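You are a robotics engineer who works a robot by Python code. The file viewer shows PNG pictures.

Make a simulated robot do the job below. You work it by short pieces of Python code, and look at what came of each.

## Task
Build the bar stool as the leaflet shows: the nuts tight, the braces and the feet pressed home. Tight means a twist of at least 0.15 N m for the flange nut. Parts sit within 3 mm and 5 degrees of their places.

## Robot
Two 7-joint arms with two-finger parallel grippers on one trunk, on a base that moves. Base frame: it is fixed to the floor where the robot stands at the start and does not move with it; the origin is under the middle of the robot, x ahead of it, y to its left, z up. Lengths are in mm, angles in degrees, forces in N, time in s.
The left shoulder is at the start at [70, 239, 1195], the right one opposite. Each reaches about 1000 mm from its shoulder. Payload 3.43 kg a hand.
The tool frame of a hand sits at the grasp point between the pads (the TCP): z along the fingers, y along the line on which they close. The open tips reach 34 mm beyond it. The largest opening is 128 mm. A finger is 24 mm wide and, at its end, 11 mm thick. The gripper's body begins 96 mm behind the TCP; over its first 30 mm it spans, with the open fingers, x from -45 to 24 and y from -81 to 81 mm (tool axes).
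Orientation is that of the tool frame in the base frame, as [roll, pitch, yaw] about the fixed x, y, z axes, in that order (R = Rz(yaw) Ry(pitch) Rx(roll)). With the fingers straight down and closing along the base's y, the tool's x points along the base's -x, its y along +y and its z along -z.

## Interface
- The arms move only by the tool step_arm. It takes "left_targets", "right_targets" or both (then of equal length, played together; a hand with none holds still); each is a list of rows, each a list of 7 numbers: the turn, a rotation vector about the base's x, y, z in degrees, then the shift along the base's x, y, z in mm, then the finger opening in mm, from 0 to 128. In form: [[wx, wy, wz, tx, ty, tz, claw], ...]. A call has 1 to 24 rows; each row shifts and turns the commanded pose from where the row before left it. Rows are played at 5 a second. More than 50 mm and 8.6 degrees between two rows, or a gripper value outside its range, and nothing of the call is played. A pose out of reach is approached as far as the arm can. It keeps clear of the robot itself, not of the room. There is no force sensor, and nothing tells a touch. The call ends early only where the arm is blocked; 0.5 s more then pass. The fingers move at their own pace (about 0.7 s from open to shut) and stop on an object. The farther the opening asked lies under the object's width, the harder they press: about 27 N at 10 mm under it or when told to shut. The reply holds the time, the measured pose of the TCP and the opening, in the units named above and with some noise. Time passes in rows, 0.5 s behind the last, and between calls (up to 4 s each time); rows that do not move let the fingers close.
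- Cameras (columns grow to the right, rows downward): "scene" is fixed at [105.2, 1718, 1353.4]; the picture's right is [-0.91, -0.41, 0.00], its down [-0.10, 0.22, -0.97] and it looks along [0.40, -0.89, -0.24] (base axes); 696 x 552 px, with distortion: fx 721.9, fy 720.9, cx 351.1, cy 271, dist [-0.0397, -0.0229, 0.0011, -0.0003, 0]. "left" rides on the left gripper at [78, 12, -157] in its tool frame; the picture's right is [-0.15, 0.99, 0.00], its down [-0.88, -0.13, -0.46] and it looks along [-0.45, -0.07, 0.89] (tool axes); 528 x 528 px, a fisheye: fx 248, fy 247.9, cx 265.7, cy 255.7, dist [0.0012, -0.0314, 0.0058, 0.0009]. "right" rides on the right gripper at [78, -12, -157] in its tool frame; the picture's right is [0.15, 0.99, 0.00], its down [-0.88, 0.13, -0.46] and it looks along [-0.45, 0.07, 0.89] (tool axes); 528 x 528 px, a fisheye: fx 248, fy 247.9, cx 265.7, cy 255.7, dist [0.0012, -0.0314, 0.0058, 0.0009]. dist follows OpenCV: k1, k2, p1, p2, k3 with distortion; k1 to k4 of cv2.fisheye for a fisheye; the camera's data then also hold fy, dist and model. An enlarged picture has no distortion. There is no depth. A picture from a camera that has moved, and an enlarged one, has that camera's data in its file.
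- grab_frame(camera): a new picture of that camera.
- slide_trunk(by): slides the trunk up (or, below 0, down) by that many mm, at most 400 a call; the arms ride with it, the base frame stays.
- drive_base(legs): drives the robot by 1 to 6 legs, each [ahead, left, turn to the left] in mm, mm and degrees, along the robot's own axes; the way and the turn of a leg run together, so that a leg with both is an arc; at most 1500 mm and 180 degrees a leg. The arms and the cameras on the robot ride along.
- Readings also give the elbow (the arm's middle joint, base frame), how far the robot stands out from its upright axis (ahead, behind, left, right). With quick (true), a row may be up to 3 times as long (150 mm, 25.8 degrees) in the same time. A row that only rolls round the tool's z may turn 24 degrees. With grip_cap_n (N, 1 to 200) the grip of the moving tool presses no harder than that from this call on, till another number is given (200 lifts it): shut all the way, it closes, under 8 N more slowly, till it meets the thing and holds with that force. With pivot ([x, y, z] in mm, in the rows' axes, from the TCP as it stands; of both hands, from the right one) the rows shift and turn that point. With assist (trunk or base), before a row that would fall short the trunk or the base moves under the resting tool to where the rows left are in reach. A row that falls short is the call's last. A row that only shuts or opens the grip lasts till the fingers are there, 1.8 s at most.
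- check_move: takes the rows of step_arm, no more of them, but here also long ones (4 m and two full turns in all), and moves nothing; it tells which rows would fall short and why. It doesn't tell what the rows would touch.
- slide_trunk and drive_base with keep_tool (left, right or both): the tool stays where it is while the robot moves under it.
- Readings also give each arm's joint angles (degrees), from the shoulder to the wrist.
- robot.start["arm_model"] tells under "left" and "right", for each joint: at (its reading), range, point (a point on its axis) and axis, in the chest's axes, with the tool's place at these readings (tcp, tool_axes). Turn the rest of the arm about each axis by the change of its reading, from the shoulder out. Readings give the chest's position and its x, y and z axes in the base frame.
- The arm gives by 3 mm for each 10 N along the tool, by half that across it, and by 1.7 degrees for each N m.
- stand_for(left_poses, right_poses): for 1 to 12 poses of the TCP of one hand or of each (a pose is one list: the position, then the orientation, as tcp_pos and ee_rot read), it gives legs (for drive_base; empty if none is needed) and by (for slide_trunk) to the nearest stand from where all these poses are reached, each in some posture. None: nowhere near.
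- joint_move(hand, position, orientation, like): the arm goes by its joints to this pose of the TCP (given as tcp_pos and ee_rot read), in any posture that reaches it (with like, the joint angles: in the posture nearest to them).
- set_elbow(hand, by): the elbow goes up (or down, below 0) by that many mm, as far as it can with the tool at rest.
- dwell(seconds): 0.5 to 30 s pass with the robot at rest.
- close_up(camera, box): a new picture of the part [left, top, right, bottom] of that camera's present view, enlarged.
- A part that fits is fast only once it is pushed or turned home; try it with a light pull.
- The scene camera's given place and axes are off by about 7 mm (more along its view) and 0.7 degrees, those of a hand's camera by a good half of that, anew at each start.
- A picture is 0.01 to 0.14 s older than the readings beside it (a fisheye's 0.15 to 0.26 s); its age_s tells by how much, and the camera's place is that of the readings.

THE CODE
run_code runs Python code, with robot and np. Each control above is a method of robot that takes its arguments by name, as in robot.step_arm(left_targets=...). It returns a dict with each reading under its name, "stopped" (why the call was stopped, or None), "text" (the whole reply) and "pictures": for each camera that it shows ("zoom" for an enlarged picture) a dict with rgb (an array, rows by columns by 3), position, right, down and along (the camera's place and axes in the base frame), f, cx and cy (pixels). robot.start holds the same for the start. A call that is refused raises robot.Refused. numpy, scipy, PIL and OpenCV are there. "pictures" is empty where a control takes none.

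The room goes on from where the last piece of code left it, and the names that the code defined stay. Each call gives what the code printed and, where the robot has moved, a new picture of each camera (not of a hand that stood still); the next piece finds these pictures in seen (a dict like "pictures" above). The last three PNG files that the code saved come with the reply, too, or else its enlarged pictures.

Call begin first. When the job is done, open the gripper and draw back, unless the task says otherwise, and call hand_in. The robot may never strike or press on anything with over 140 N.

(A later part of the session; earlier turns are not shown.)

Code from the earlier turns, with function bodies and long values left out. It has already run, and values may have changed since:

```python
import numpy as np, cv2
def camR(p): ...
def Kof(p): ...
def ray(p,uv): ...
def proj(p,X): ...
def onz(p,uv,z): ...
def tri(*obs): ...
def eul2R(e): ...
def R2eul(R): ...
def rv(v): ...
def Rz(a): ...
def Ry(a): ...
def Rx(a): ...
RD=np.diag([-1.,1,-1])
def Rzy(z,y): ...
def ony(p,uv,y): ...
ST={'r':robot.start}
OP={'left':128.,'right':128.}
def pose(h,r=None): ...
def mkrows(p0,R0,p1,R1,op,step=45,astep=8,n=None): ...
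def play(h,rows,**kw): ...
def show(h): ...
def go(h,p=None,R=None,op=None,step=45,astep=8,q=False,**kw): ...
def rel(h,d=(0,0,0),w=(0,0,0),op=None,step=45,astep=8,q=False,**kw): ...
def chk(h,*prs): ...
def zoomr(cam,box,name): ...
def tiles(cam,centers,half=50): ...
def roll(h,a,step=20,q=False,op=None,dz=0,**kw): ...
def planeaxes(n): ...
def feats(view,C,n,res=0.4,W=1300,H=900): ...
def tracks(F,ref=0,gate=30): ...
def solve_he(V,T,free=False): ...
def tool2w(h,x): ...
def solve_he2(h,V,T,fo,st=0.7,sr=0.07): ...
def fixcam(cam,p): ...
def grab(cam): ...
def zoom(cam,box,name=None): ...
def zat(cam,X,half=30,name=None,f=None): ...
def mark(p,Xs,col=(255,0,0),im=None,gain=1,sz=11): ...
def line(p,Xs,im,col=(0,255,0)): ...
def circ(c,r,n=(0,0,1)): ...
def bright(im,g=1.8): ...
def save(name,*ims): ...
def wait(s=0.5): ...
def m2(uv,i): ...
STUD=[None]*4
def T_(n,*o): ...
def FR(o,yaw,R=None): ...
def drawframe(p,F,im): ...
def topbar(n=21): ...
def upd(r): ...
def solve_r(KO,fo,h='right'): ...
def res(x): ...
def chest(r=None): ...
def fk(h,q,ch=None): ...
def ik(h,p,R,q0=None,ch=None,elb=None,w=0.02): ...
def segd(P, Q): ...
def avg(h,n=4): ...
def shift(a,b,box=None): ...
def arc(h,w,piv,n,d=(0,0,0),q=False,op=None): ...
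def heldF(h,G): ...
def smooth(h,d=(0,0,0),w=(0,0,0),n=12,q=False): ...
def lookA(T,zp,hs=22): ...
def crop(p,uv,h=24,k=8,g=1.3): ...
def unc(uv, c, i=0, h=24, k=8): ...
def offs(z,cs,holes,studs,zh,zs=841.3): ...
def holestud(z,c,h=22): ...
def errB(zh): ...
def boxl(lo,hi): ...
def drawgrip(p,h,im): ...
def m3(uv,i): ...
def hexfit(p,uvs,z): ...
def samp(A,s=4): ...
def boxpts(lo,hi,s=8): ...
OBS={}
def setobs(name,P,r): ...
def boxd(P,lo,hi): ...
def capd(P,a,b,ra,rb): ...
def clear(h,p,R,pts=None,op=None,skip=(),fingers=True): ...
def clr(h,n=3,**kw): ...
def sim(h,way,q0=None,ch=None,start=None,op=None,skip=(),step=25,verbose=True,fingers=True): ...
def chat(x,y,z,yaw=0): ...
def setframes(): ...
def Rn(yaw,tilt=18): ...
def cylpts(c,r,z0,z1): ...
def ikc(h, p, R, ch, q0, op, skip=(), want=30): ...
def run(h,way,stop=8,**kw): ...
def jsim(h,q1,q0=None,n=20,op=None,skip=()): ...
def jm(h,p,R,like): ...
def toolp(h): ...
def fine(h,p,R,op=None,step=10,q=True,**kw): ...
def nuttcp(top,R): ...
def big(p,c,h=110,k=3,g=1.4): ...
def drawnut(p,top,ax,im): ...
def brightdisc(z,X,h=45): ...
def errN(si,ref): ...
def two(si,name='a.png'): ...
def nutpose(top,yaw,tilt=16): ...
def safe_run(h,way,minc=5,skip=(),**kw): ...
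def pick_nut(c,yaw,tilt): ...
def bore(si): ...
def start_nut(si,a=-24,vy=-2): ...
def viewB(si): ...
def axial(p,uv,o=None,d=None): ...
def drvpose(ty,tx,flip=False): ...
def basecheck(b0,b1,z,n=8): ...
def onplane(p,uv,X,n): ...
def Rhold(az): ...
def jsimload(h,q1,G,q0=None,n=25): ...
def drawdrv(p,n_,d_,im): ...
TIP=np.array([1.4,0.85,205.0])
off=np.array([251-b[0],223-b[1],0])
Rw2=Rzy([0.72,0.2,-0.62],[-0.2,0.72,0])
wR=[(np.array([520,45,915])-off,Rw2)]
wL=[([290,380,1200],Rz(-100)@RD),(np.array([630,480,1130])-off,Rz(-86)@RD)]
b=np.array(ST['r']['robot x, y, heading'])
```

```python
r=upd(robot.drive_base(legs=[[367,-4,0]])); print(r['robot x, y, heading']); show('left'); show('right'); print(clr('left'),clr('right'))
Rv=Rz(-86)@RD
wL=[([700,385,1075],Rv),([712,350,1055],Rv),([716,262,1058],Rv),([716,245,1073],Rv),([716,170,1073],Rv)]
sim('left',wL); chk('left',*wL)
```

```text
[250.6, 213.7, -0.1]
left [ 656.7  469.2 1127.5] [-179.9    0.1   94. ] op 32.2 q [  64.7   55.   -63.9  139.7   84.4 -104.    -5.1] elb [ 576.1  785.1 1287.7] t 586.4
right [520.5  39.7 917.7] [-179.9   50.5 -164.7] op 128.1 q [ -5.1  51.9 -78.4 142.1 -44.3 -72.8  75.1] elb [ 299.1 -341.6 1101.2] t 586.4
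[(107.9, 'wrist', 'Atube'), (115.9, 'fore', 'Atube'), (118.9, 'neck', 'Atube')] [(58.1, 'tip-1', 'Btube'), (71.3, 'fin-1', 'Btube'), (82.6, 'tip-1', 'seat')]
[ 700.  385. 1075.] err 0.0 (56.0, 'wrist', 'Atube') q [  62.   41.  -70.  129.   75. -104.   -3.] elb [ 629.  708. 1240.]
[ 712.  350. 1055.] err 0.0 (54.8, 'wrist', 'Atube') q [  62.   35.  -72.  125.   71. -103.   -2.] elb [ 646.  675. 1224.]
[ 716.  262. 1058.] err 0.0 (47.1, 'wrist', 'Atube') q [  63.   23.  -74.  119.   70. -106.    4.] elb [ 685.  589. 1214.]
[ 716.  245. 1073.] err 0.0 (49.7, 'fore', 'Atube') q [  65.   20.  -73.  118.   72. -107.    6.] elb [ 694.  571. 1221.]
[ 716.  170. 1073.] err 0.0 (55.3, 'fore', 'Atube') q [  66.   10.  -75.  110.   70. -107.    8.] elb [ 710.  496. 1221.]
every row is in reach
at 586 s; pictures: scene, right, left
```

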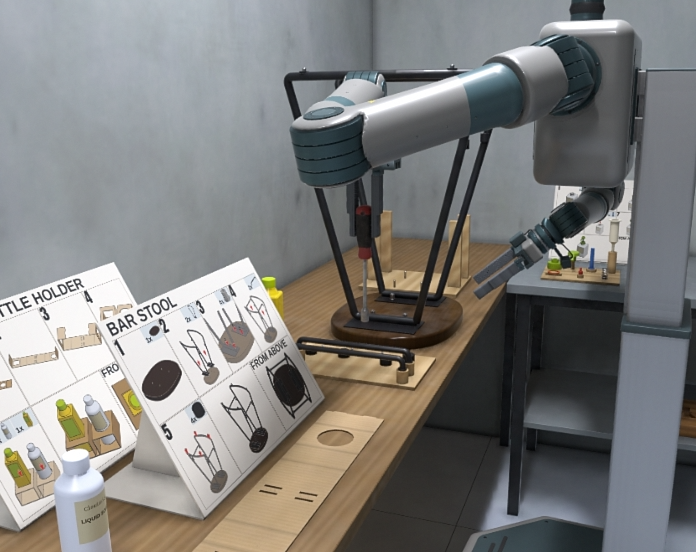

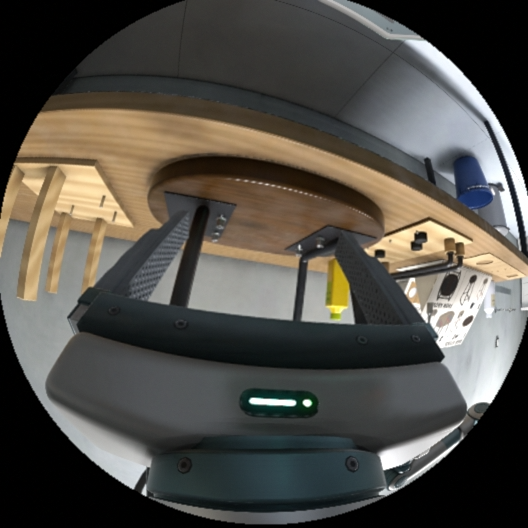

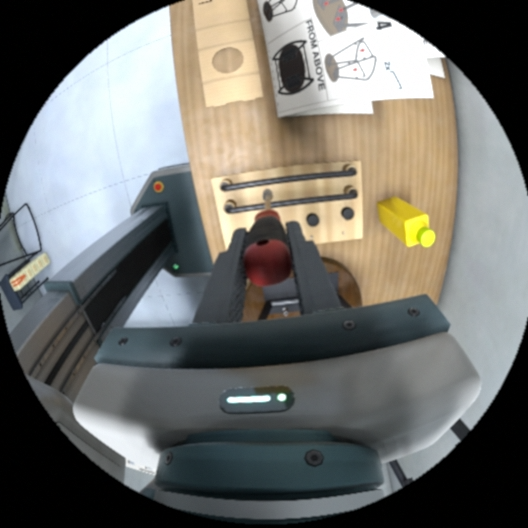

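```python
import os
import inspect
print(list(OBS))
Rv=Rz(-86)@RD; wL=[([700,385,1075],Rv),([712,350,1055],Rv),([716,262,1058],Rv),([716,245,1073],Rv),([716,170,1073],Rv)]
sim('left',wL);
show('left');show('right')
```

```text
['Atube', 'Abase', 'Asock', 'Apin', 'Btube', 'Bbase', 'Bsock', 'Bpin', 'posts', 'bottle', 'leaflet', 'table', 'seat', 'foot0', 'foot1', 'foot2', 'foot3', 'brace0', 'brace1', 'holders', 'tpins', 'side', 'sidestuff', 'n0', 'n1', 'n3', 'n2', 'rackboard']
[ 700.  385. 1075.] err 0.0 (56.0, 'wrist', 'Atube') q [  62.   41.  -70.  129.   75. -104.   -3.] elb [ 629.  708. 1240.]
[ 712.  350. 1055.] err 0.0 (54.8, 'wrist', 'Atube') q [  62.   35.  -72.  125.   71. -103.   -2.] elb [ 646.  675. 1224.]
[ 716.  262. 1058.] err 0.0 (47.1, 'wrist', 'Atube') q [  63.   23.  -74.  119.   70. -106.    4.] elb [ 685.  589. 1214.]
[ 716.  245. 1073.] err 0.0 (49.7, 'fore', 'Atube') q [  65.   20.  -73.  118.   72. -107.    6.] elb [ 694.  571. 1221.]
[ 716.  170. 1073.] err 0.0 (55.3, 'fore', 'Atube') q [  66.   10.  -75.  110.   70. -107.    8.] elb [ 710.  496. 1221.]
left [ 656.7  469.2 1127.5] [-179.9    0.1   94. ] op 32.2 q [  64.7   55.   -63.9  139.7   84.4 -104.    -5.1] elb [ 576.1  785.1 1287.7] t 586.4
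right [520.5  39.7 917.7] [-179.9   50.5 -164.7] op 128.1 q [ -5.1  51.9 -78.4 142.1 -44.3 -72.8  75.1] elb [ 299.1 -341.6 1101.2] t 586.4
at 586 s; pictures: none, as the robot has not moved
```

```python
def drvclear(p,R,skip=()):
    tip=p+R@TIP; d=R[:,2]; out=[]
    for name,(P,r) in OBS.items():
        if name in skip: continue
        m=min(capd(P,tip-d*7.5,tip-d*20,7.5,7.5).min(),capd(P,tip-d*20,tip-d*120,4,4).min(),capd(P,tip-d*130,tip-d*220,17,17).min())
        out.append((round(m-r,1),name))
    return sorted(out)[:2]
TIP=np.array(TIP,float)
p0=pose('left')[0]
for p,R in wL:
    p=np.array(p,float)
    print(p,min(drvclear(p0+(p-p0)*s,R) for s in np.linspace(0,1,10))); p0=p
P=OBS['Atube'][0]; print(P[P[:,2]<900][::12])
```

```text
[ 700.  385. 1075.] [(np.float64(32.8), 'brace0'), (np.float64(63.2), 'brace1')]
[ 712.  350. 1055.] [(np.float64(42.6), 'brace0'), (np.float64(56.3), 'foot2')]
[ 716.  262. 1058.] [(np.float64(20.5), 'seat'), (np.float64(51.1), 'table')]
[ 716.  245. 1073.] [(np.float64(21.1), 'seat'), (np.float64(38.7), 'Abase')]
[ 716.  170. 1073.] [(np.float64(13.7), 'Abase'), (np.float64(36.1), 'seat')]
[[793.21 214.89 845.  ]
 [804.5  219.69 891.73]
 [636.61 206.32 864.47]]
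at 586 s; pictures: none, as the robot has not moved
```

```python
ok=run('left',wL,step=30)
wait(0.5)
show('left')
```

```text
at [ 700.6  384.9 1074. ] q [ 68.  42. -77. 130.  76. -99.  -1.] elb [ 639.  715. 1268.] [(55.9, 'wrist', 'Atube'), (63.9, 'fore', 'Atube')]
at [ 712.5  349.1 1055.8] q [ 67.  36. -78. 126.  74. -99.   1.] elb [ 656.  679. 1250.] [(53.4, 'wrist', 'Atube'), (61.4, 'fore', 'Atube')]
at [ 713.6  261.9 1058.7] q [ 70.  24. -83. 120.  74. -98.   8.] elb [ 702.  599. 1258.] [(54.9, 'fore', 'Atube'), (55.0, 'wrist', 'Atube')]
at [ 715.8  245.8 1071.7] q [ 72.  22. -82. 119.  75. -99.   9.] elb [ 706.  582. 1265.] [(44.2, 'fore', 'Atube'), (50.8, 'wrist', 'Atube')]
at [ 716.5  168.6 1072.9] q [  72.   11.  -83.  111.   74. -100.   12.] elb [ 725.  505. 1266.] [(51.2, 'fore', 'Atube'), (85.0, 'body', 'Atube')]
left [ 715.3  168.7 1072.3] [179.8  -0.2  94. ] op 32.2 q [ 72.1  11.2 -82.7 111.3  74.5 -99.7  11.8] elb [ 724.9  504.7 1265.7] t 592.8
at 593 s; pictures: scene, left
```

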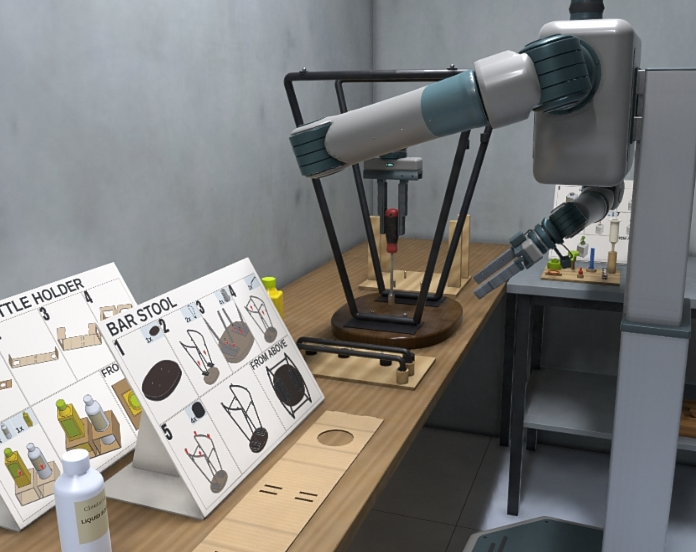

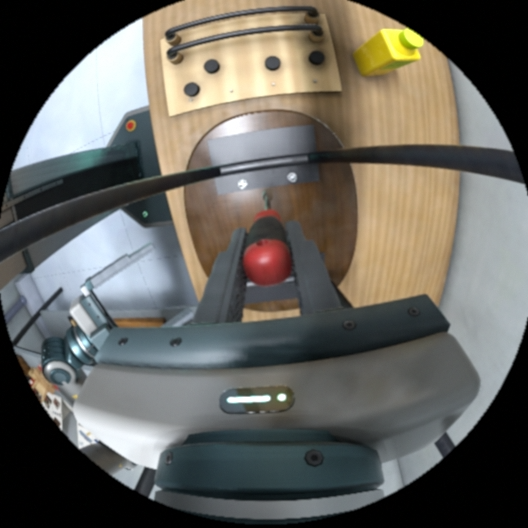

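```python
def tipnow():
    p,R=toolp('left'); return p+R@TIP,R
def tipgo(t,R=None,step=15):
    p0,R0=toolp('left'); R=R0 if R is None else R
    return play('left',mkrows(p0,R0,np.array(t)-R@TIP,R,OP['left'],step,6))
S=[np.array(s,float) for s in STUD]; print(S)
tipgo([S[0][0],S[0][1],866],Rv); wait(0.5)
t,R=tipnow(); print(t,clr('left'))
zl=zat('left',[S[0][0],S[0][1],852],22); zr=zat('right',[S[0][0],S[0][1],856],25)
def ov(p,t,R,i):
    im=bright(p['rgb'],1.4); line(p,circ(t,7.5,R[:,2]),im); line(p,circ([S[i][0],S[i][1],851.7],5),im,(255,0,0)); return im
save('a.png',bright(zl['rgb'],1.4),bright(zr['rgb'],1.4)); save('b.png',ov(zl,t,R,0),ov(zr,t,R,0))
```

```text
[array([678.92, 183.31, 841.29]), array([758.97, 188.63, 841.31]), array([688.92,  27.89, 841.29]), array([768.76,  33.19, 841.35])]
[679.36 183.73 865.99] [(46.0, 'body', 'Atube'), (47.3, 'fore', 'Atube'), (65.6, 'tip-1', 'Atube')]
at 595 s; pictures: scene, left, a.png, b.png
```

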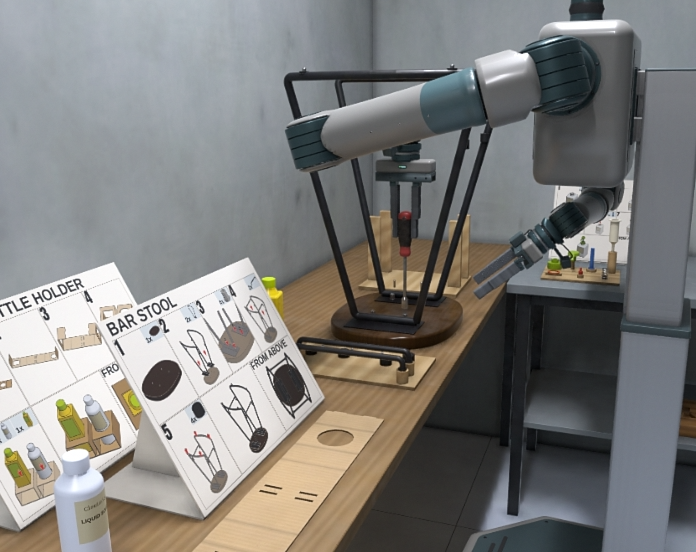

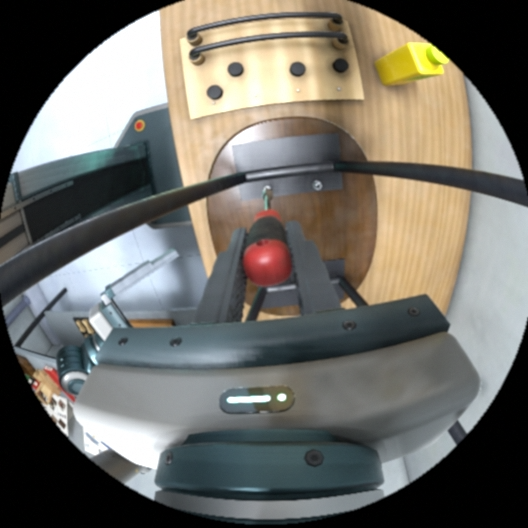

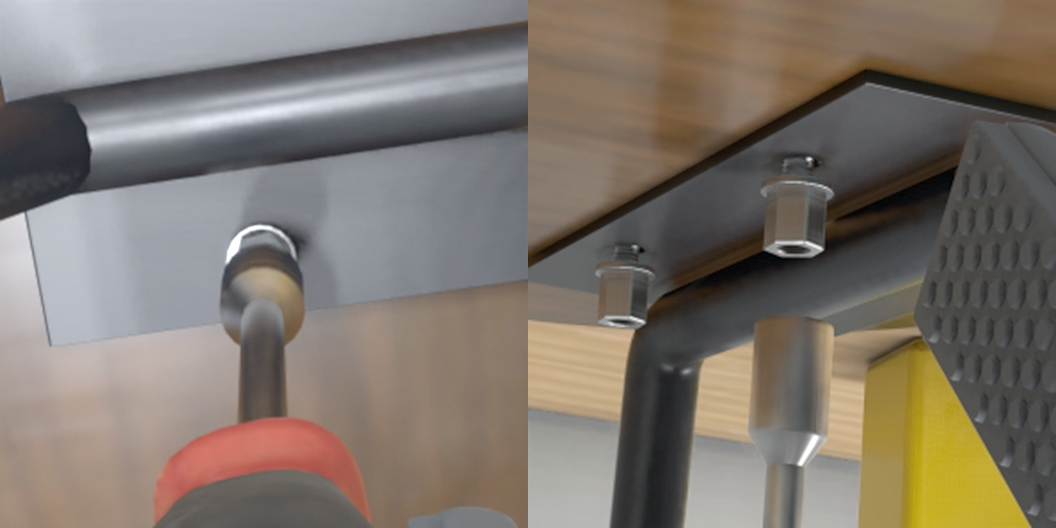

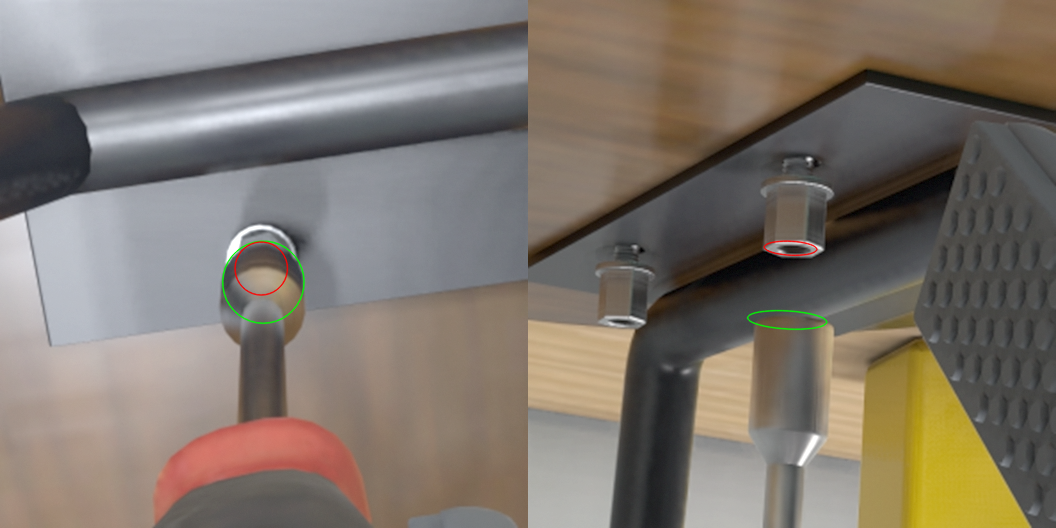

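```python
fr=grab('right'); print(fr['position'])
zs=[zat('right',[S[i][0],S[i][1],845],12,f=fr) for i in range(4)]
save('a.png',bright(zs[0]['rgb'],1.4),bright(zs[1]['rgb'],1.4)); save('b.png',bright(zs[2]['rgb'],1.4),bright(zs[3]['rgb'],1.4))
for i in range(4):
    d=S[i]-fr['position']; print(i,np.linalg.norm(d),np.degrees(np.arctan2(d[1],d[0])),zs[i]['f']/np.linalg.norm(d))
```

```text
[357.5  -17.28 958.69]
0 396.6474021259974 31.96764227741182 4.965871424954683
1 466.21902882578934 27.15226064230587 4.224838280326846
2 354.4933622029029 7.760910003824175 5.556380485546565
3 430.6457514704047 6.99723856647986 4.57382893776293
at 595 s; pictures: a.png, b.png
```

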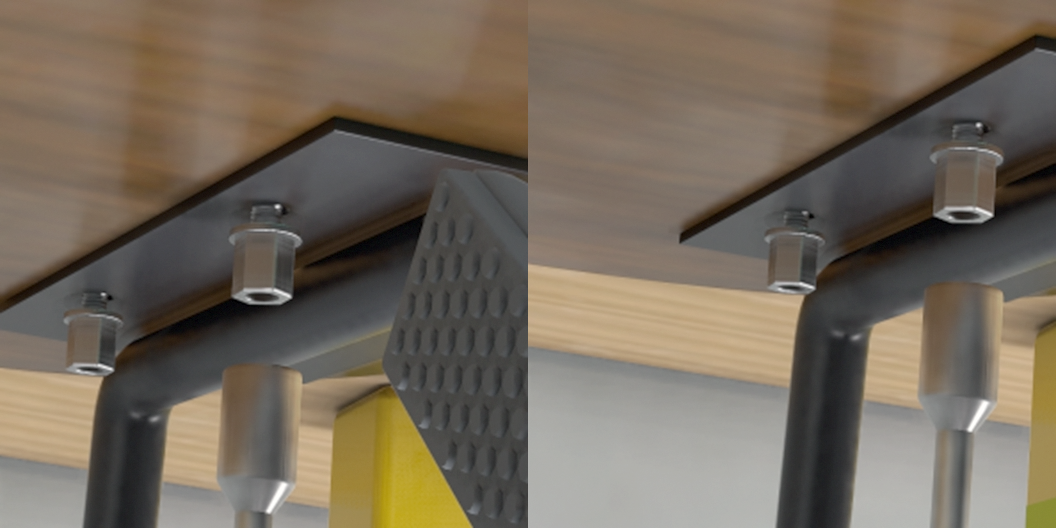

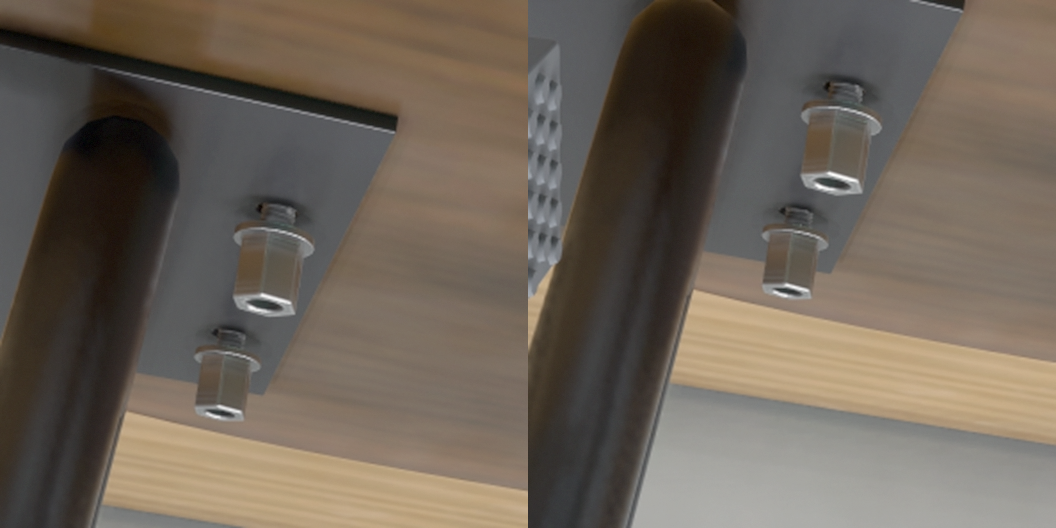

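```python
def subpic(p,X,h=55,k=5,g=1.4):
    uv=proj(p,X); u,v=int(round(uv[0]))-h,int(round(uv[1]))-h
    im=cv2.resize(p['rgb'][v:v+2*h,u:u+2*h],None,fx=k,fy=k,interpolation=cv2.INTER_CUBIC)
    q=dict(p); q['rgb']=bright(im,g); q['f']=p['f']*k; q.pop('fy',None); q['cx']=(p['cx']-u+0.5)*k-0.5; q['cy']=(p['cy']-v+0.5)*k-0.5
    return q
def hexp(c,a,R=5.77): t=np.radians(a+60*np.arange(7)); return np.array(c)+R*np.c_[np.cos(t),np.sin(t),0*t]
ims=[];ims2=[]
for i,a in enumerate([-20,-20,-12,-16]):
    q=subpic(zs[i],[S[i][0],S[i][1],845],h=60,k=4); ims.append(q['rgb'].copy()); im=q['rgb'].copy()
    line(q,hexp([S[i][0],S[i][1],851.7],a),im); ims2.append(im)
save('a.png',np.vstack([np.hstack(ims[:2]),np.hstack(ims2[:2])])); save('b.png',np.vstack([np.hstack(ims[2:]),np.hstack(ims2[2:])]))
```

```text
at 595 s; pictures: a.png, b.png
```

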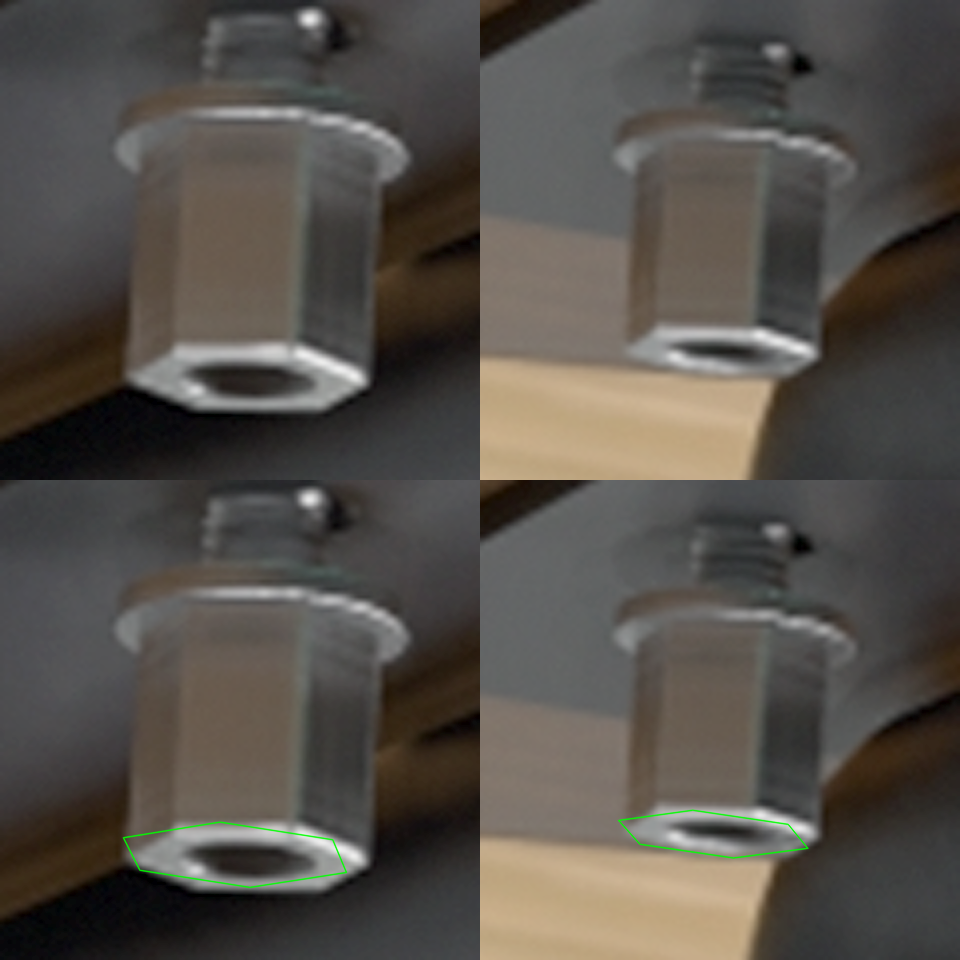

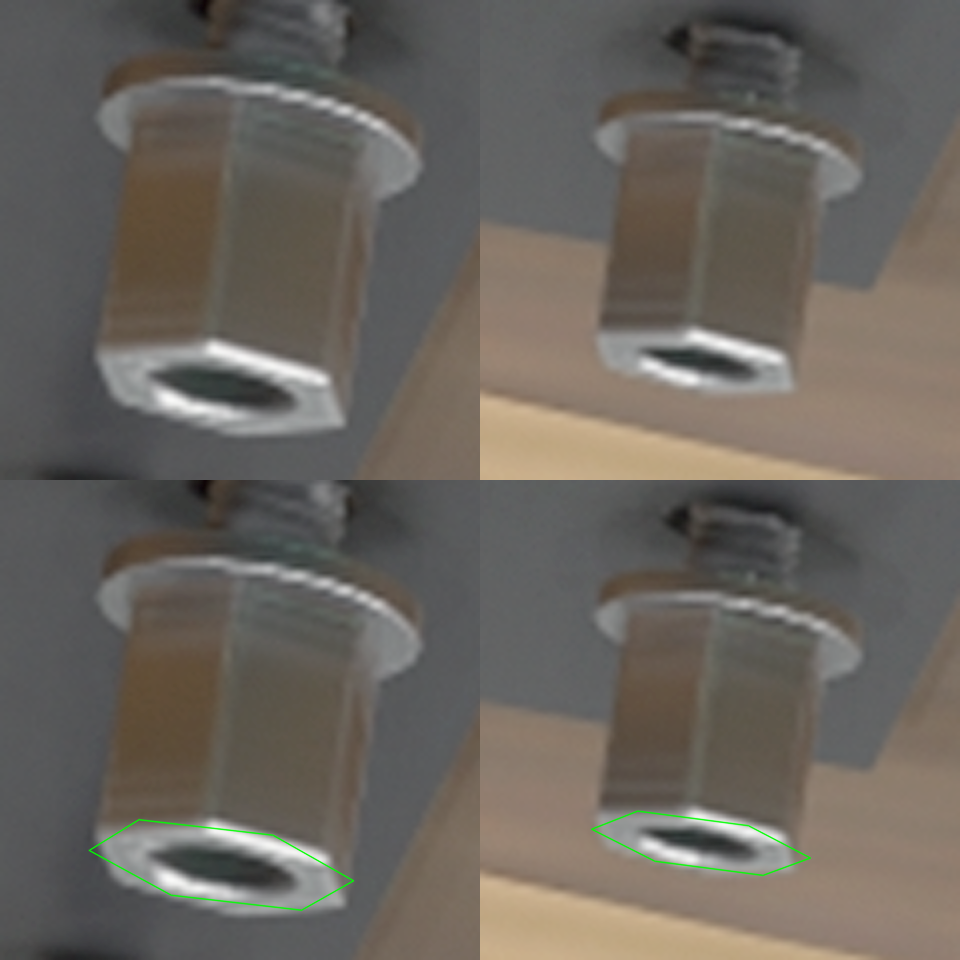

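```python
def hexang(q,c,uvs):
    uvs=np.array(uvs,float); best=[]
    for a in np.arange(-30,30,0.5):
        H=proj(q,hexp(c,a)[:6]); off=np.zeros(2)
        for it in range(5):
            j=np.argmin(((uvs[:,None]-H[None]-off)**2).sum(2),1); off=(uvs-H[j]).mean(0)
        best.append((np.sqrt(((uvs-H[j]-off)**2).sum(1).mean()),a,off))
    best.sort(key=lambda x:x[0]); return best[0]
pts=[[(178,350),(297,347),(128,378),(370,382),(196,410),(322,411)],
     [(660-480,328),(756-480,330),(627-480,351),(819-480,357),(783-480,375)],
     [(99,352),(211,341),(329,378),(346,423),(115,394),(232,433)],
     [(599-480,336),(696-480,329),(786-480,354),(795-480,388),(608-480,364)]]
NA=[]
for i in range(4):
    q=subpic(zs[i],[S[i][0],S[i][1],845],h=60,k=4); b=hexang(q,[S[i][0],S[i][1],851.7],pts[i]); print(i,b); NA.append(b[1])
```

```text
0 (np.float64(3.473589381968648), np.float64(9.0), array([13.58,  5.21]))
1 (np.float64(2.7490256967187228), np.float64(7.5), array([ 9.05, -1.82]))
2 (np.float64(3.0956487780756072), np.float64(16.0), array([1.23, 2.06]))
3 (np.float64(4.183205412597798), np.float64(13.0), array([-2.28, -3.07]))
at 595 s; pictures: none, as the robot has not moved
```

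```python
def Ra(a): return Rz(a)@RD
def spinsim(t,a0,a1,q0=None):
    n=int(abs(a1-a0)/30)+1; way=[(np.array(t)-Ra(a)@TIP,Ra(a)) for a in np.linspace(a0,a1,n+1)[1:]]
    return sim('left',way,q0=q0,start=(np.array(t)-Ra(a0)@TIP,Ra(a0)))
q,w=spinsim([S[0][0],S[0][1],860],-86,64)
q,w=spinsim([S[0][0],S[0][1],838],64,-236,q)
```

```text
[ 678.85  181.67 1065.  ] err 0.0 (48.2, 'body', 'Atube') q [ 71.  13. -85. 118.  74. -99.  42.] elb [ 723.  514. 1258.]
[ 679.55  181.8  1065.  ] err 0.0 (37.7, 'cam', 'Atube') q [  69.   13.  -82.  118.   73. -101.   66.] elb [ 718.  513. 1244.]
[ 680.13  182.21 1065.  ] err 0.0 (27.8, 'cam', 'Atube') q [  67.   13.  -80.  118.   72. -104.   90.] elb [ 712.  511. 1229.]
[ 680.48  182.82 1065.  ] err 0.0 (26.2, 'cam', 'Atube') q [  64.   12.  -77.  118.   70. -107.  114.] elb [ 706.  508. 1213.]
[ 680.54  183.53 1065.  ] err 0.0 (47.8, 'body', 'Atube') q [  62.   12.  -74.  118.   69. -110.  137.] elb [ 698.  504. 1195.]
[ 680.29  184.2  1065.  ] err 0.0 (45.1, 'body', 'Atube') q [  59.   11.  -71.  118.   66. -114.  161.] elb [ 688.  499. 1177.]
[ 680.55  183.47 1043.  ] err 0.0 (39.8, 'body', 'Atube') q [  60.   12.  -76.  117.   66. -108.  134.] elb [ 693.  509. 1187.]
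[ 680.44  182.7  1043.  ] err 0.0 (32.4, 'cam', 'Atube') q [  64.   13.  -80.  117.   68. -104.  108.] elb [ 702.  512. 1207.]
[ 679.99  182.07 1043.  ] err 0.0 (21.3, 'cam', 'Atube') q [  67.   13.  -83.  117.   70. -101.   83.] elb [ 710.  514. 1225.]
[ 679.3   181.72 1043.  ] err 0.0 (24.7, 'cam', 'Atube') q [ 69.  13. -86. 117.  72. -98.  57.] elb [ 717.  516. 1242.]
[ 678.53  181.72 1043.  ] err 0.0 (47.2, 'body', 'Atube') q [ 72.  13. -89. 117.  73. -95.  30.] elb [ 722.  516. 1258.]
[ 677.84  182.07 1043.  ] err 0.0 (37.9, 'body', 'Atube') q [ 74.  13. -91. 117.  74. -92.   4.] elb [ 727.  517. 1274.]
[ 677.4  182.7 1043. ] err 0.0 (37.6, 'body', 'Atube') q [ 76.  13. -94. 117.  75. -90. -22.] elb [ 731.  516. 1288.]
[ 677.28  183.46 1043.  ] err 0.0 (37.5, 'body', 'Atube') q [ 78.  13. -96. 117.  76. -87. -49.] elb [ 734.  516. 1302.]
[ 677.54  184.19 1043.  ] err 0.0 (47.3, 'fore', 'Atube') q [ 80.  13. -98. 117.  77. -85. -76.] elb [ 737.  515. 1316.]
[ 678.1   184.73 1043.  ] err 0.0 (41.9, 'fore', 'Atube') q [  82.   13. -100.  117.   78.  -83. -103.] elb [ 739.  514. 1328.]
[ 678.84  184.95 1043.  ] err 0.0 (36.7, 'fore', 'Atube') q [  84.   13. -102.  117.   79.  -81. -130.] elb [ 741.  512. 1340.]
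at 595 s; pictures: none, as the robot has not moved
```

```python
def wang(prev):
    R=pose('left')[1]; M=R@RD.T; a=np.degrees(np.arctan2(M[1,0]-M[0,1],M[0,0]+M[1,1])); return a+360*np.round((prev-a)/360)
W={'a':-86.}
def spin(da,dz=0,st=8,d=(0,0,0)):
    p0,R0=pose('left'); n=int(np.ceil(abs(da)/st)); off=R0@TIP; rows=[]; prev=-off
    for i in range(1,n+1):
        s=i/n; p=-Rz(da*s)@off+np.array([0,0,dz])*s+np.array(d)*s; rows.append([0,0,da/n]+list(p-prev)+[OP['left']]); prev=p
    r=play('left',rows); W['a']=wang(W['a']+da); return r
def st():
    t,R=tipnow(); r=ST['r']; W['a']=wang(W['a']); print('tip',t,'a %.2f'%W['a'],'tilt',np.degrees(R[:2,2]),'op',r['left_opening'],'q',np.round(r['left_joint angles']),'elb',r['left_elbow'][2],clr('left',1)); return t,R
spin(150); wait(0.5); st()
tipgo([S[0][0],S[0][1],855],Ra(64)); wait(0.5); t,R=st()
def look(i,name='a.png',z=850,h=70,k=4):
    zl=zat('left',[S[i][0],S[i][1],z],33); zr=zat('right',[S[i][0],S[i][1],z],33)
    a=subpic(zl,[S[i][0],S[i][1],z],h,k); b=subpic(zr,[S[i][0],S[i][1],z],h+20,3)
    save(name,a['rgb'],b['rgb'][::-1,::-1]); return a,b
a,b=look(0)
```

```text
tip [680.18 186.64 865.84] a 63.70 tilt [-0.16  0.26] op 32.2 q [  72.   13.  -84.  119.   75. -100.  167.] elb 1257.9 [(49.8, 'body', 'Atube')]
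tip [677.92 182.47 855.26] a 64.30 tilt [ 0.   -0.17] op 32.2 q [  71.   13.  -84.  119.   74. -100.  168.] elb 1249.0 [(45.5, 'body', 'Atube')]
at 601 s; pictures: scene, left, a.png
```

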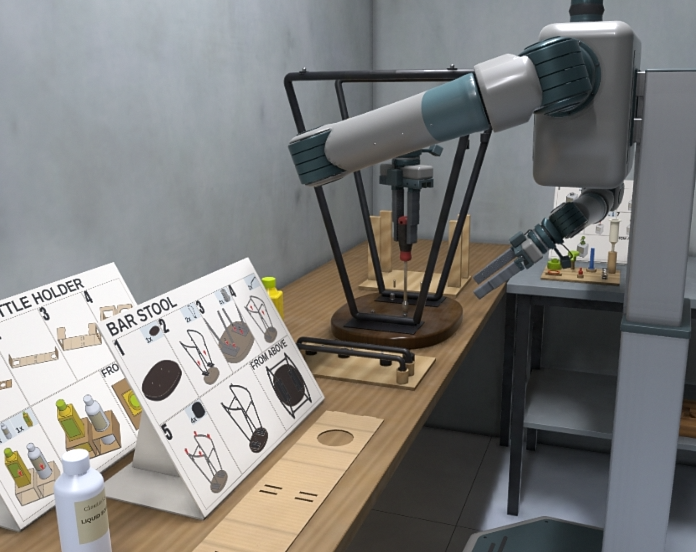

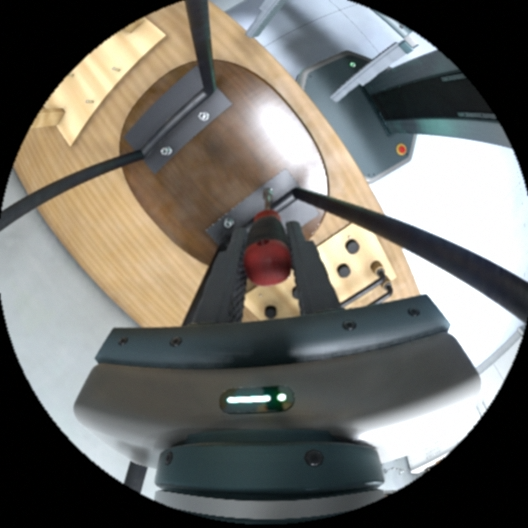

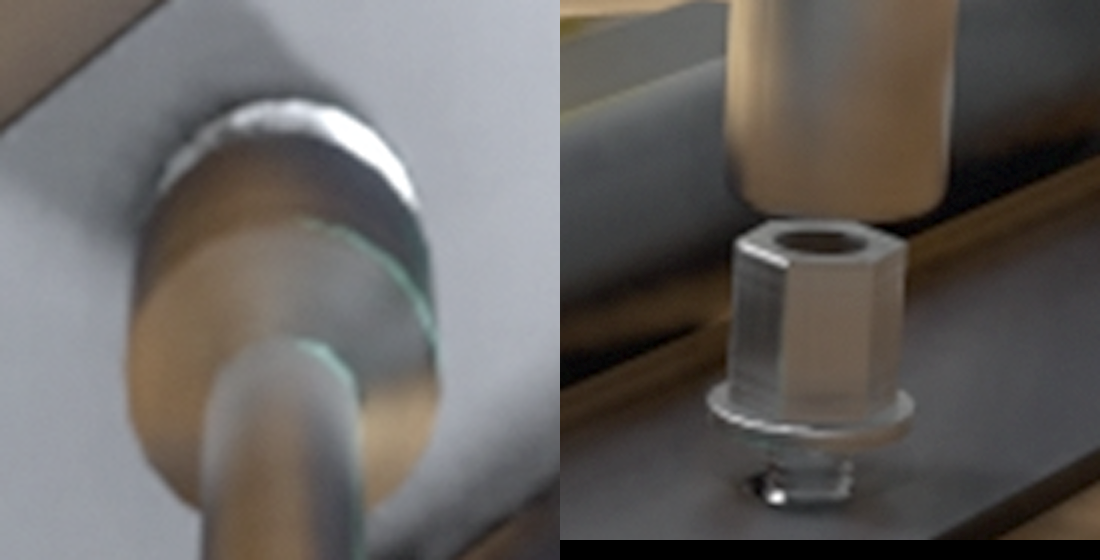

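```python
rel('left',(0.2,1.2,-1.5),q=True); wait(0.5); st(); look(0,'a.png')
rel('left',(0,0,-4),step=1.5,q=True); wait(0.5); st(); a,b=look(0,'b.png')
```

```text
tip [677.91 185.37 853.65] a 64.20 tilt [ 0.05 -0.12] op 32.2 q [  71.   13.  -84.  119.   73. -100.  168.] elb 1246.8 [(43.7, 'body', 'Atube')]
tip [678.67 184.41 850.75] a 64.20 tilt [ 0.16 -0.2 ] op 32.2 q [ 70.  13. -85. 119.  73. -99. 167.] elb 1244.4 [(43.5, 'body', 'Atube')]
at 604 s; pictures: scene, left, a.png, b.png
```

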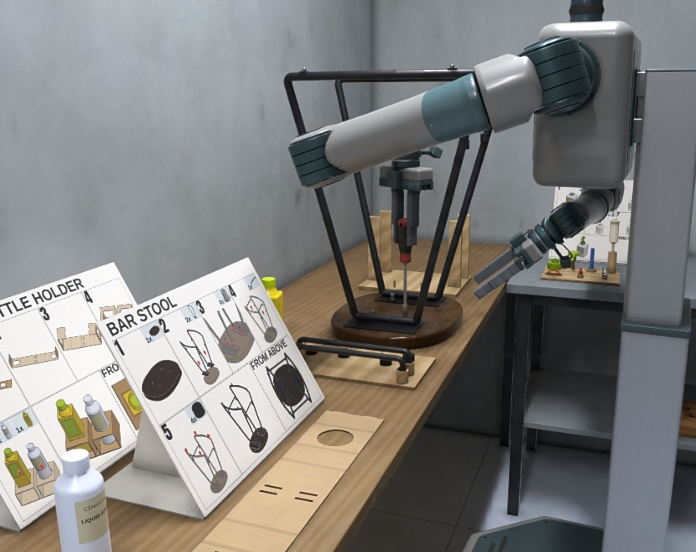

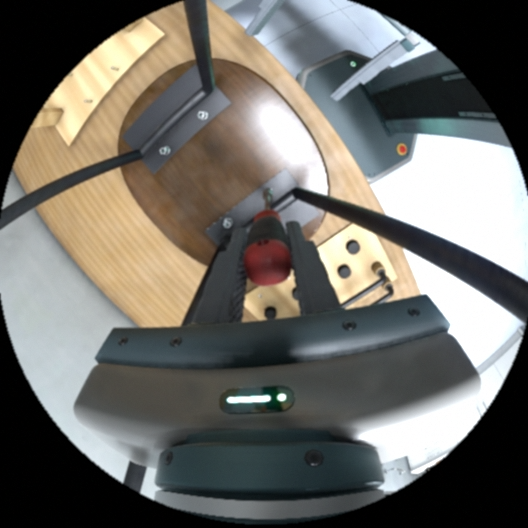

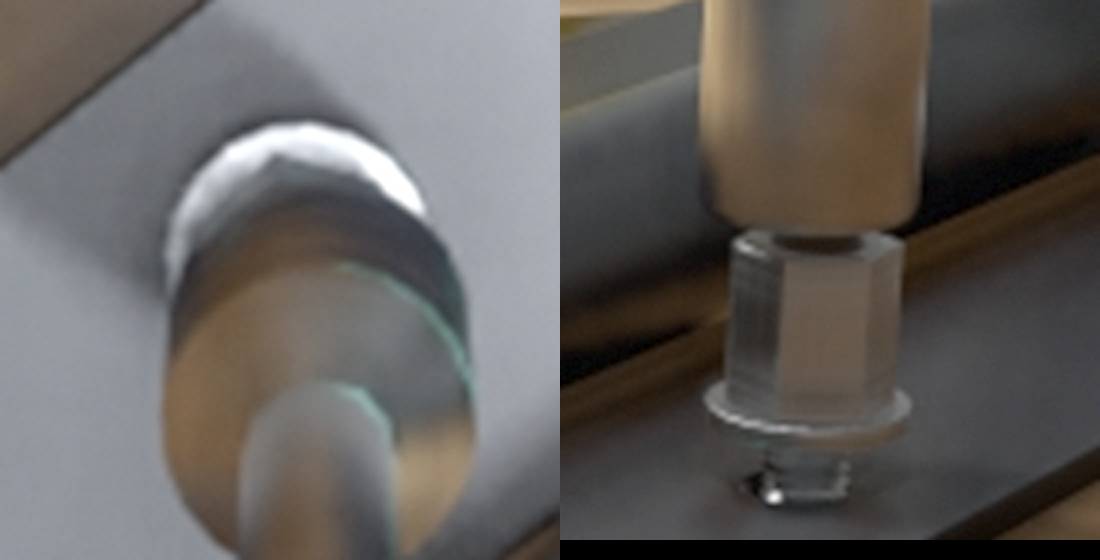

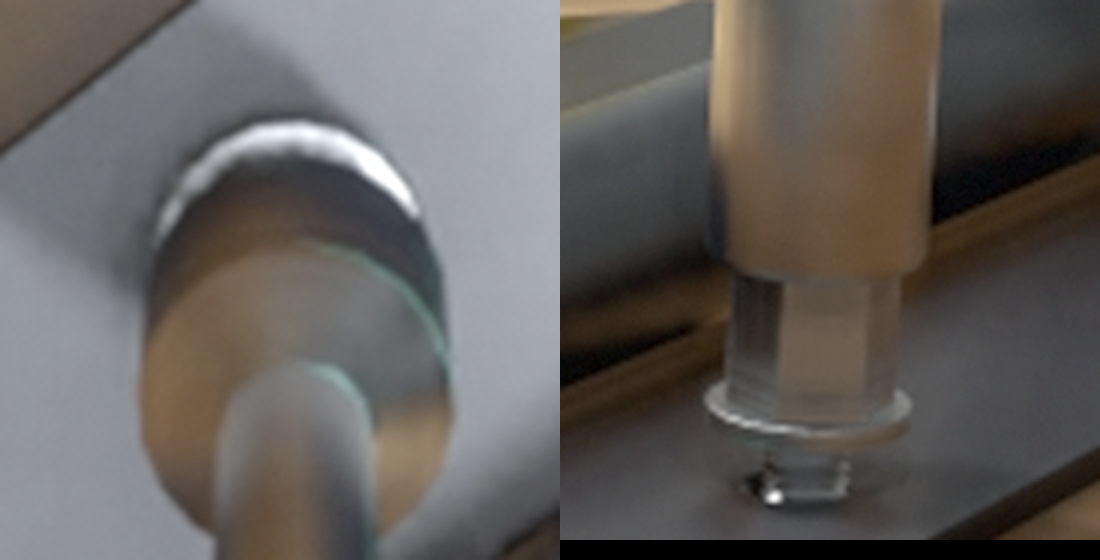

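```python
rel('left',(0,0,-3),step=1.5,q=True); wait(0.5); st(); a,b=look(0,'b.png')
```

```text
tip [678.21 183.36 847.11] a 64.20 tilt [-0.02 -0.16] op 32.2 q [ 70.  13. -85. 118.  73. -99. 167.] elb 1243.3 [(43.2, 'body', 'Atube')]
at 605 s; pictures: scene, b.png
```

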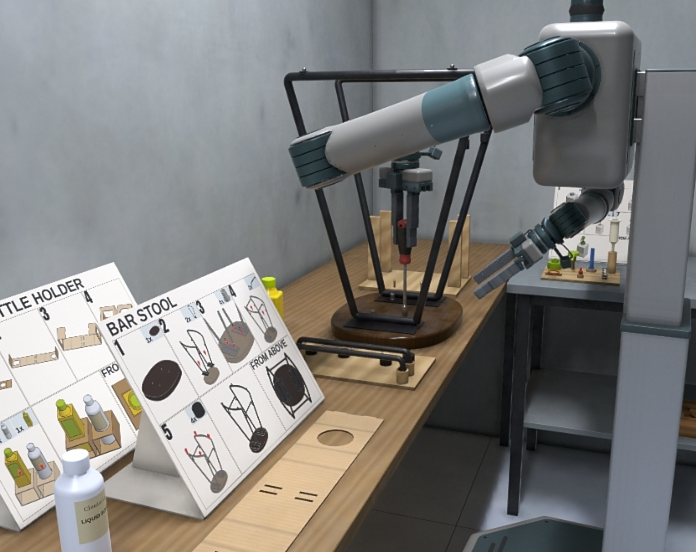

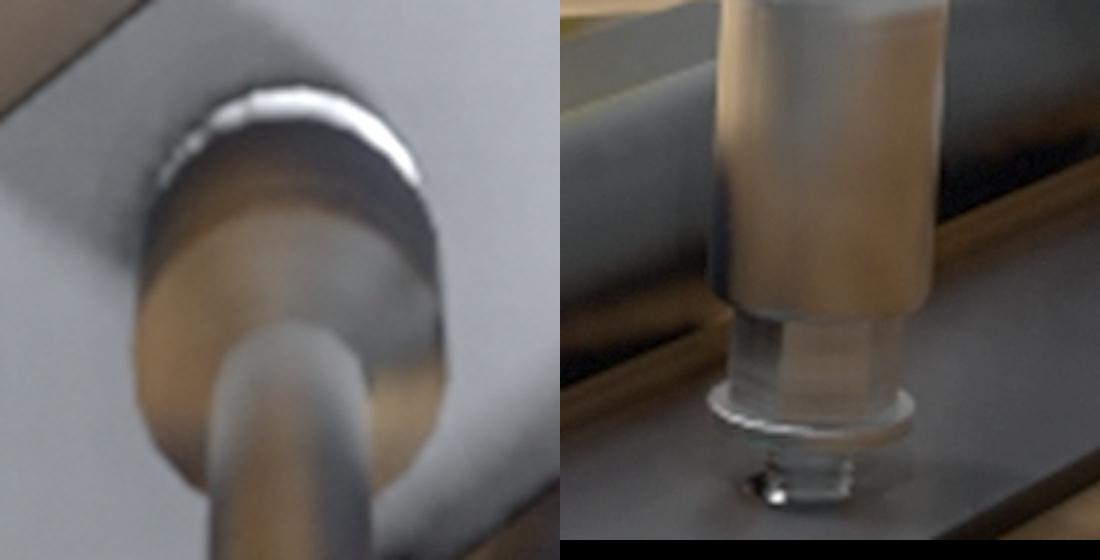

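```python
rel('left',(0,0,-4),step=2,q=True); wait(0.5); st(); a0,b0=look(0,'a.png',z=845)
spin(-150,dz=-0.4); st(); spin(-150,dz=-0.4); wait(0.5); st(); a,b=look(0,'b.png',z=845)
```

```text
tip [678.55 184.2  843.87] a 64.20 tilt [ 0.12 -0.14] op 32.2 q [ 70.  13. -85. 118.  72. -99. 167.] elb 1239.8 [(41.0, 'body', 'Atube')]
tip [678.44 182.29 843.1 ] a -85.80 tilt [-0.05 -0.07] op 32.2 q [ 82.  13. -98. 118.  78. -85.  21.] elb 1320.5 [(39.8, 'body', 'Atube')]
tip [677.02 184.44 843.58] a -235.80 tilt [-0.3   0.06] op 32.2 q [  90.   11. -108.  118.   82.  -74. -128.] elb 1382.2 [(15.0, 'fore', 'Atube')]
at 615 s; pictures: scene, left, a.png, b.png
```

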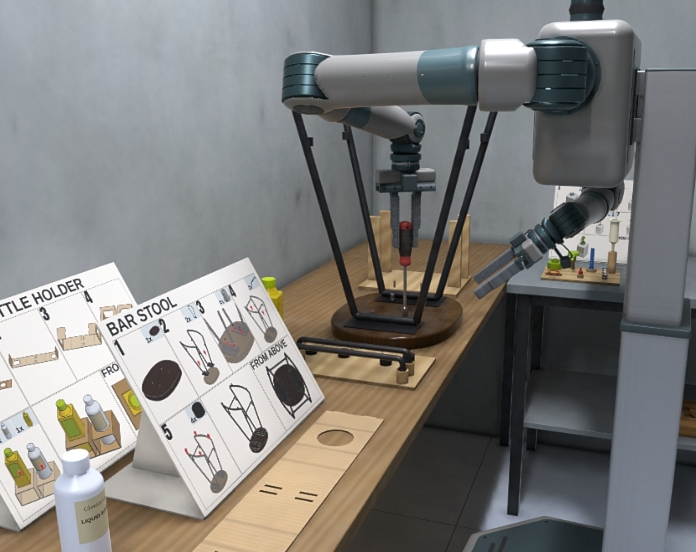

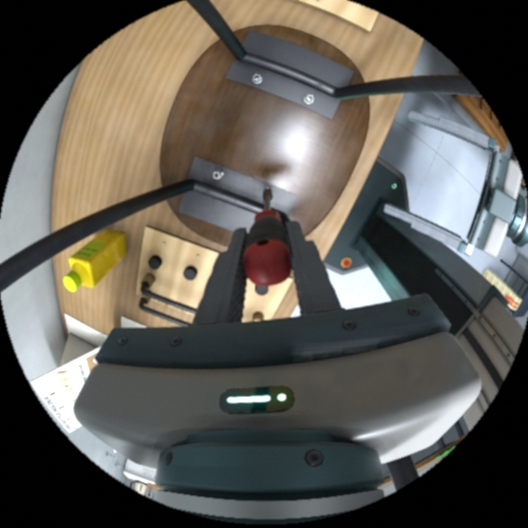

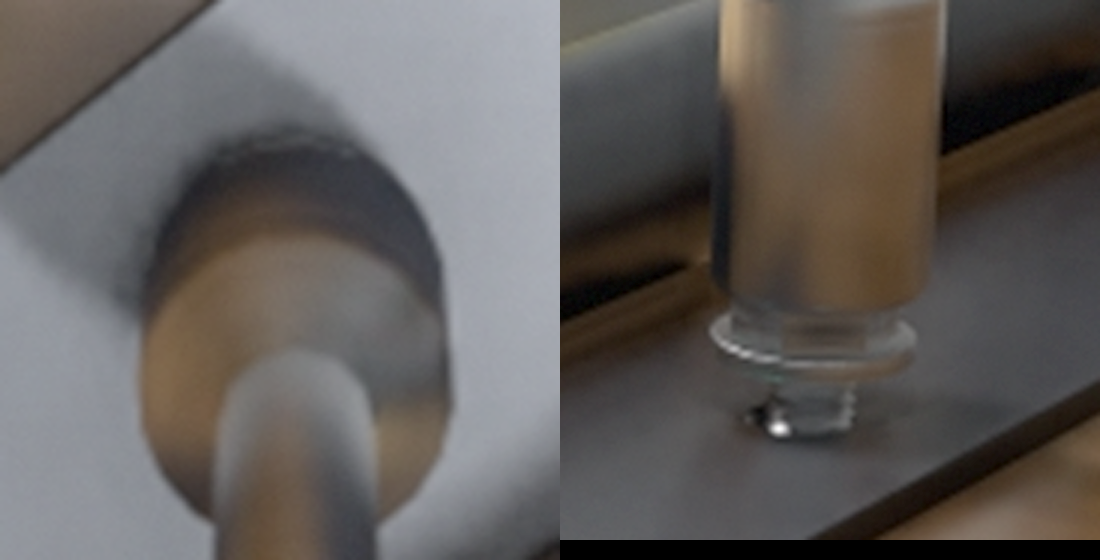

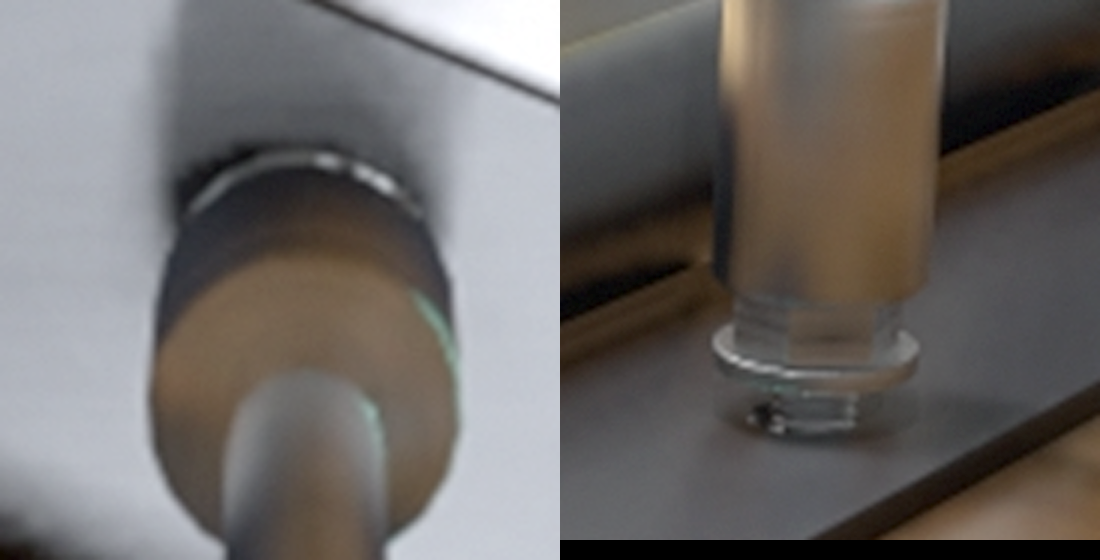

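```python
def elbto(z,h='left'):
    dz=z-ST['r'][h+'_elbow'][2]
    if abs(dz)>12: upd(robot.set_elbow(hand=h,by=float(dz)))
elbto(1300); st()
rel('left',(0,0,14),step=5,q=True); st()
elbto(1250); st()
spin(150); st(); spin(150); wait(0.5); st()
elbto(1170); wait(0.5); st()
```

```text
tip [678.11 184.73 844.26] a -235.80 tilt [-0.22  0.15] op 32.1 q [  80.   13.  -96.  118.   77.  -87. -130.] elb 1309.7 [(45.9, 'fore', 'Atube')]
tip [679.51 184.66 857.9 ] a -235.70 tilt [0.08 0.29] op 32.1 q [  81.   13.  -96.  118.   79.  -88. -129.] elb 1319.2 [(33.7, 'fore', 'Atube')]
tip [679.66 184.06 858.12] a -235.70 tilt [0.07 0.24] op 32.1 q [  71.   13.  -84.  118.   74. -100. -132.] elb 1253.8 [(53.7, 'bump', 'Atube')]
tip [676.68 184.79 856.89] a -86.00 tilt [-0.65  0.16] op 32.1 q [ 72.  13. -86. 118.  75. -98.  18.] elb 1260.6 [(43.3, 'body', 'Atube')]
tip [679.3  186.86 857.8 ] a 64.00 tilt [ 0.4 -0.1] op 32.1 q [  68.   13.  -82.  119.   72. -103.  166.] elb 1233.3 [(43.6, 'body', 'Atube')]
tip [679.31 186.86 857.8 ] a 64.00 tilt [ 0.41 -0.11] op 32.1 q [  59.   11.  -71.  119.   66. -114.  162.] elb 1176.7 [(43.6, 'body', 'Atube')]
at 630 s; pictures: scene, left
```

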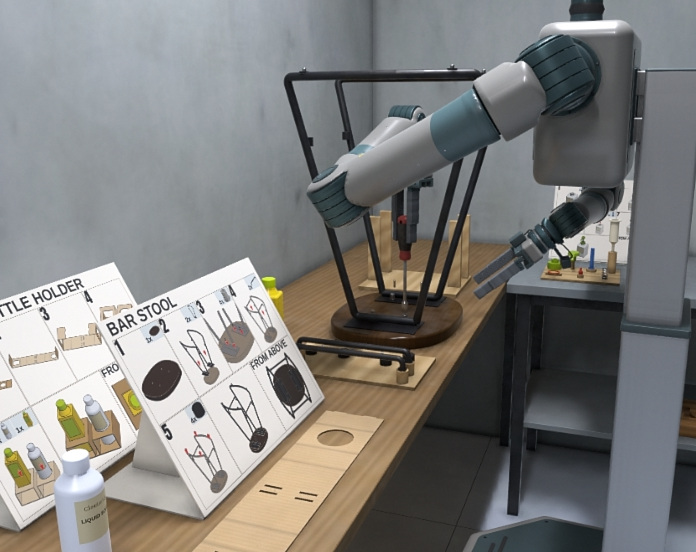

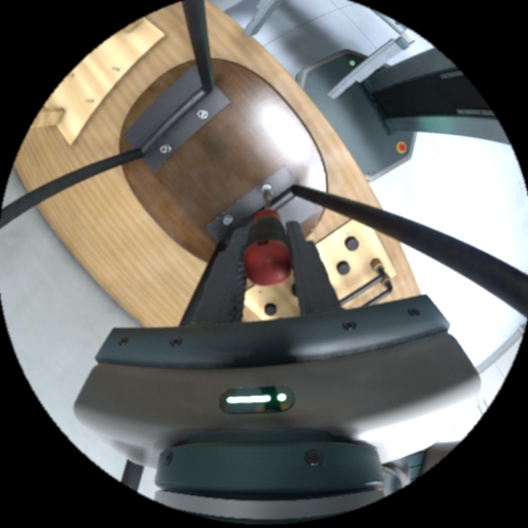

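```python
TOP=[850.9,851.7,851.7,851.7]; AIM=[S[i][:2]+[-0.4,0.6] for i in range(4)]
def engage(i,a,tol=0.9):
    for k in range(8):
        t,R=tipnow(); tgt=np.r_[AIM[i],TOP[i]+2.5]; e=t-tgt; W['a']=wang(W['a'])
        if np.hypot(*e[:2])<tol and abs(e[2])<1.2 and abs(W['a']-a)<0.7: break
        if k<1 or abs(W['a']-a)>0.7 or np.abs(R[:2,2]).max()>0.008: tipgo(tgt,Ra(a))
        else: rel('left',-e,q=True)
        wait(0.5)
    z0=t[2]; rel('left',(0,0,TOP[i]-4.5-z0),step=1.5,q=True); wait(0.5); t,R=tipnow()
    ok=t[2]<TOP[i]-2.6; print('engage',k,'pre',e,'tip',t,'OK' if ok else 'NOT IN')
    return ok
ok=engage(0,65); look(0,'a.png',z=845);
```

```text
engage 2 pre [ 0.64 -0.16 -0.63] tip [678.55 183.24 850.88] NOT IN
at 634 s; pictures: scene, left, a.png
```

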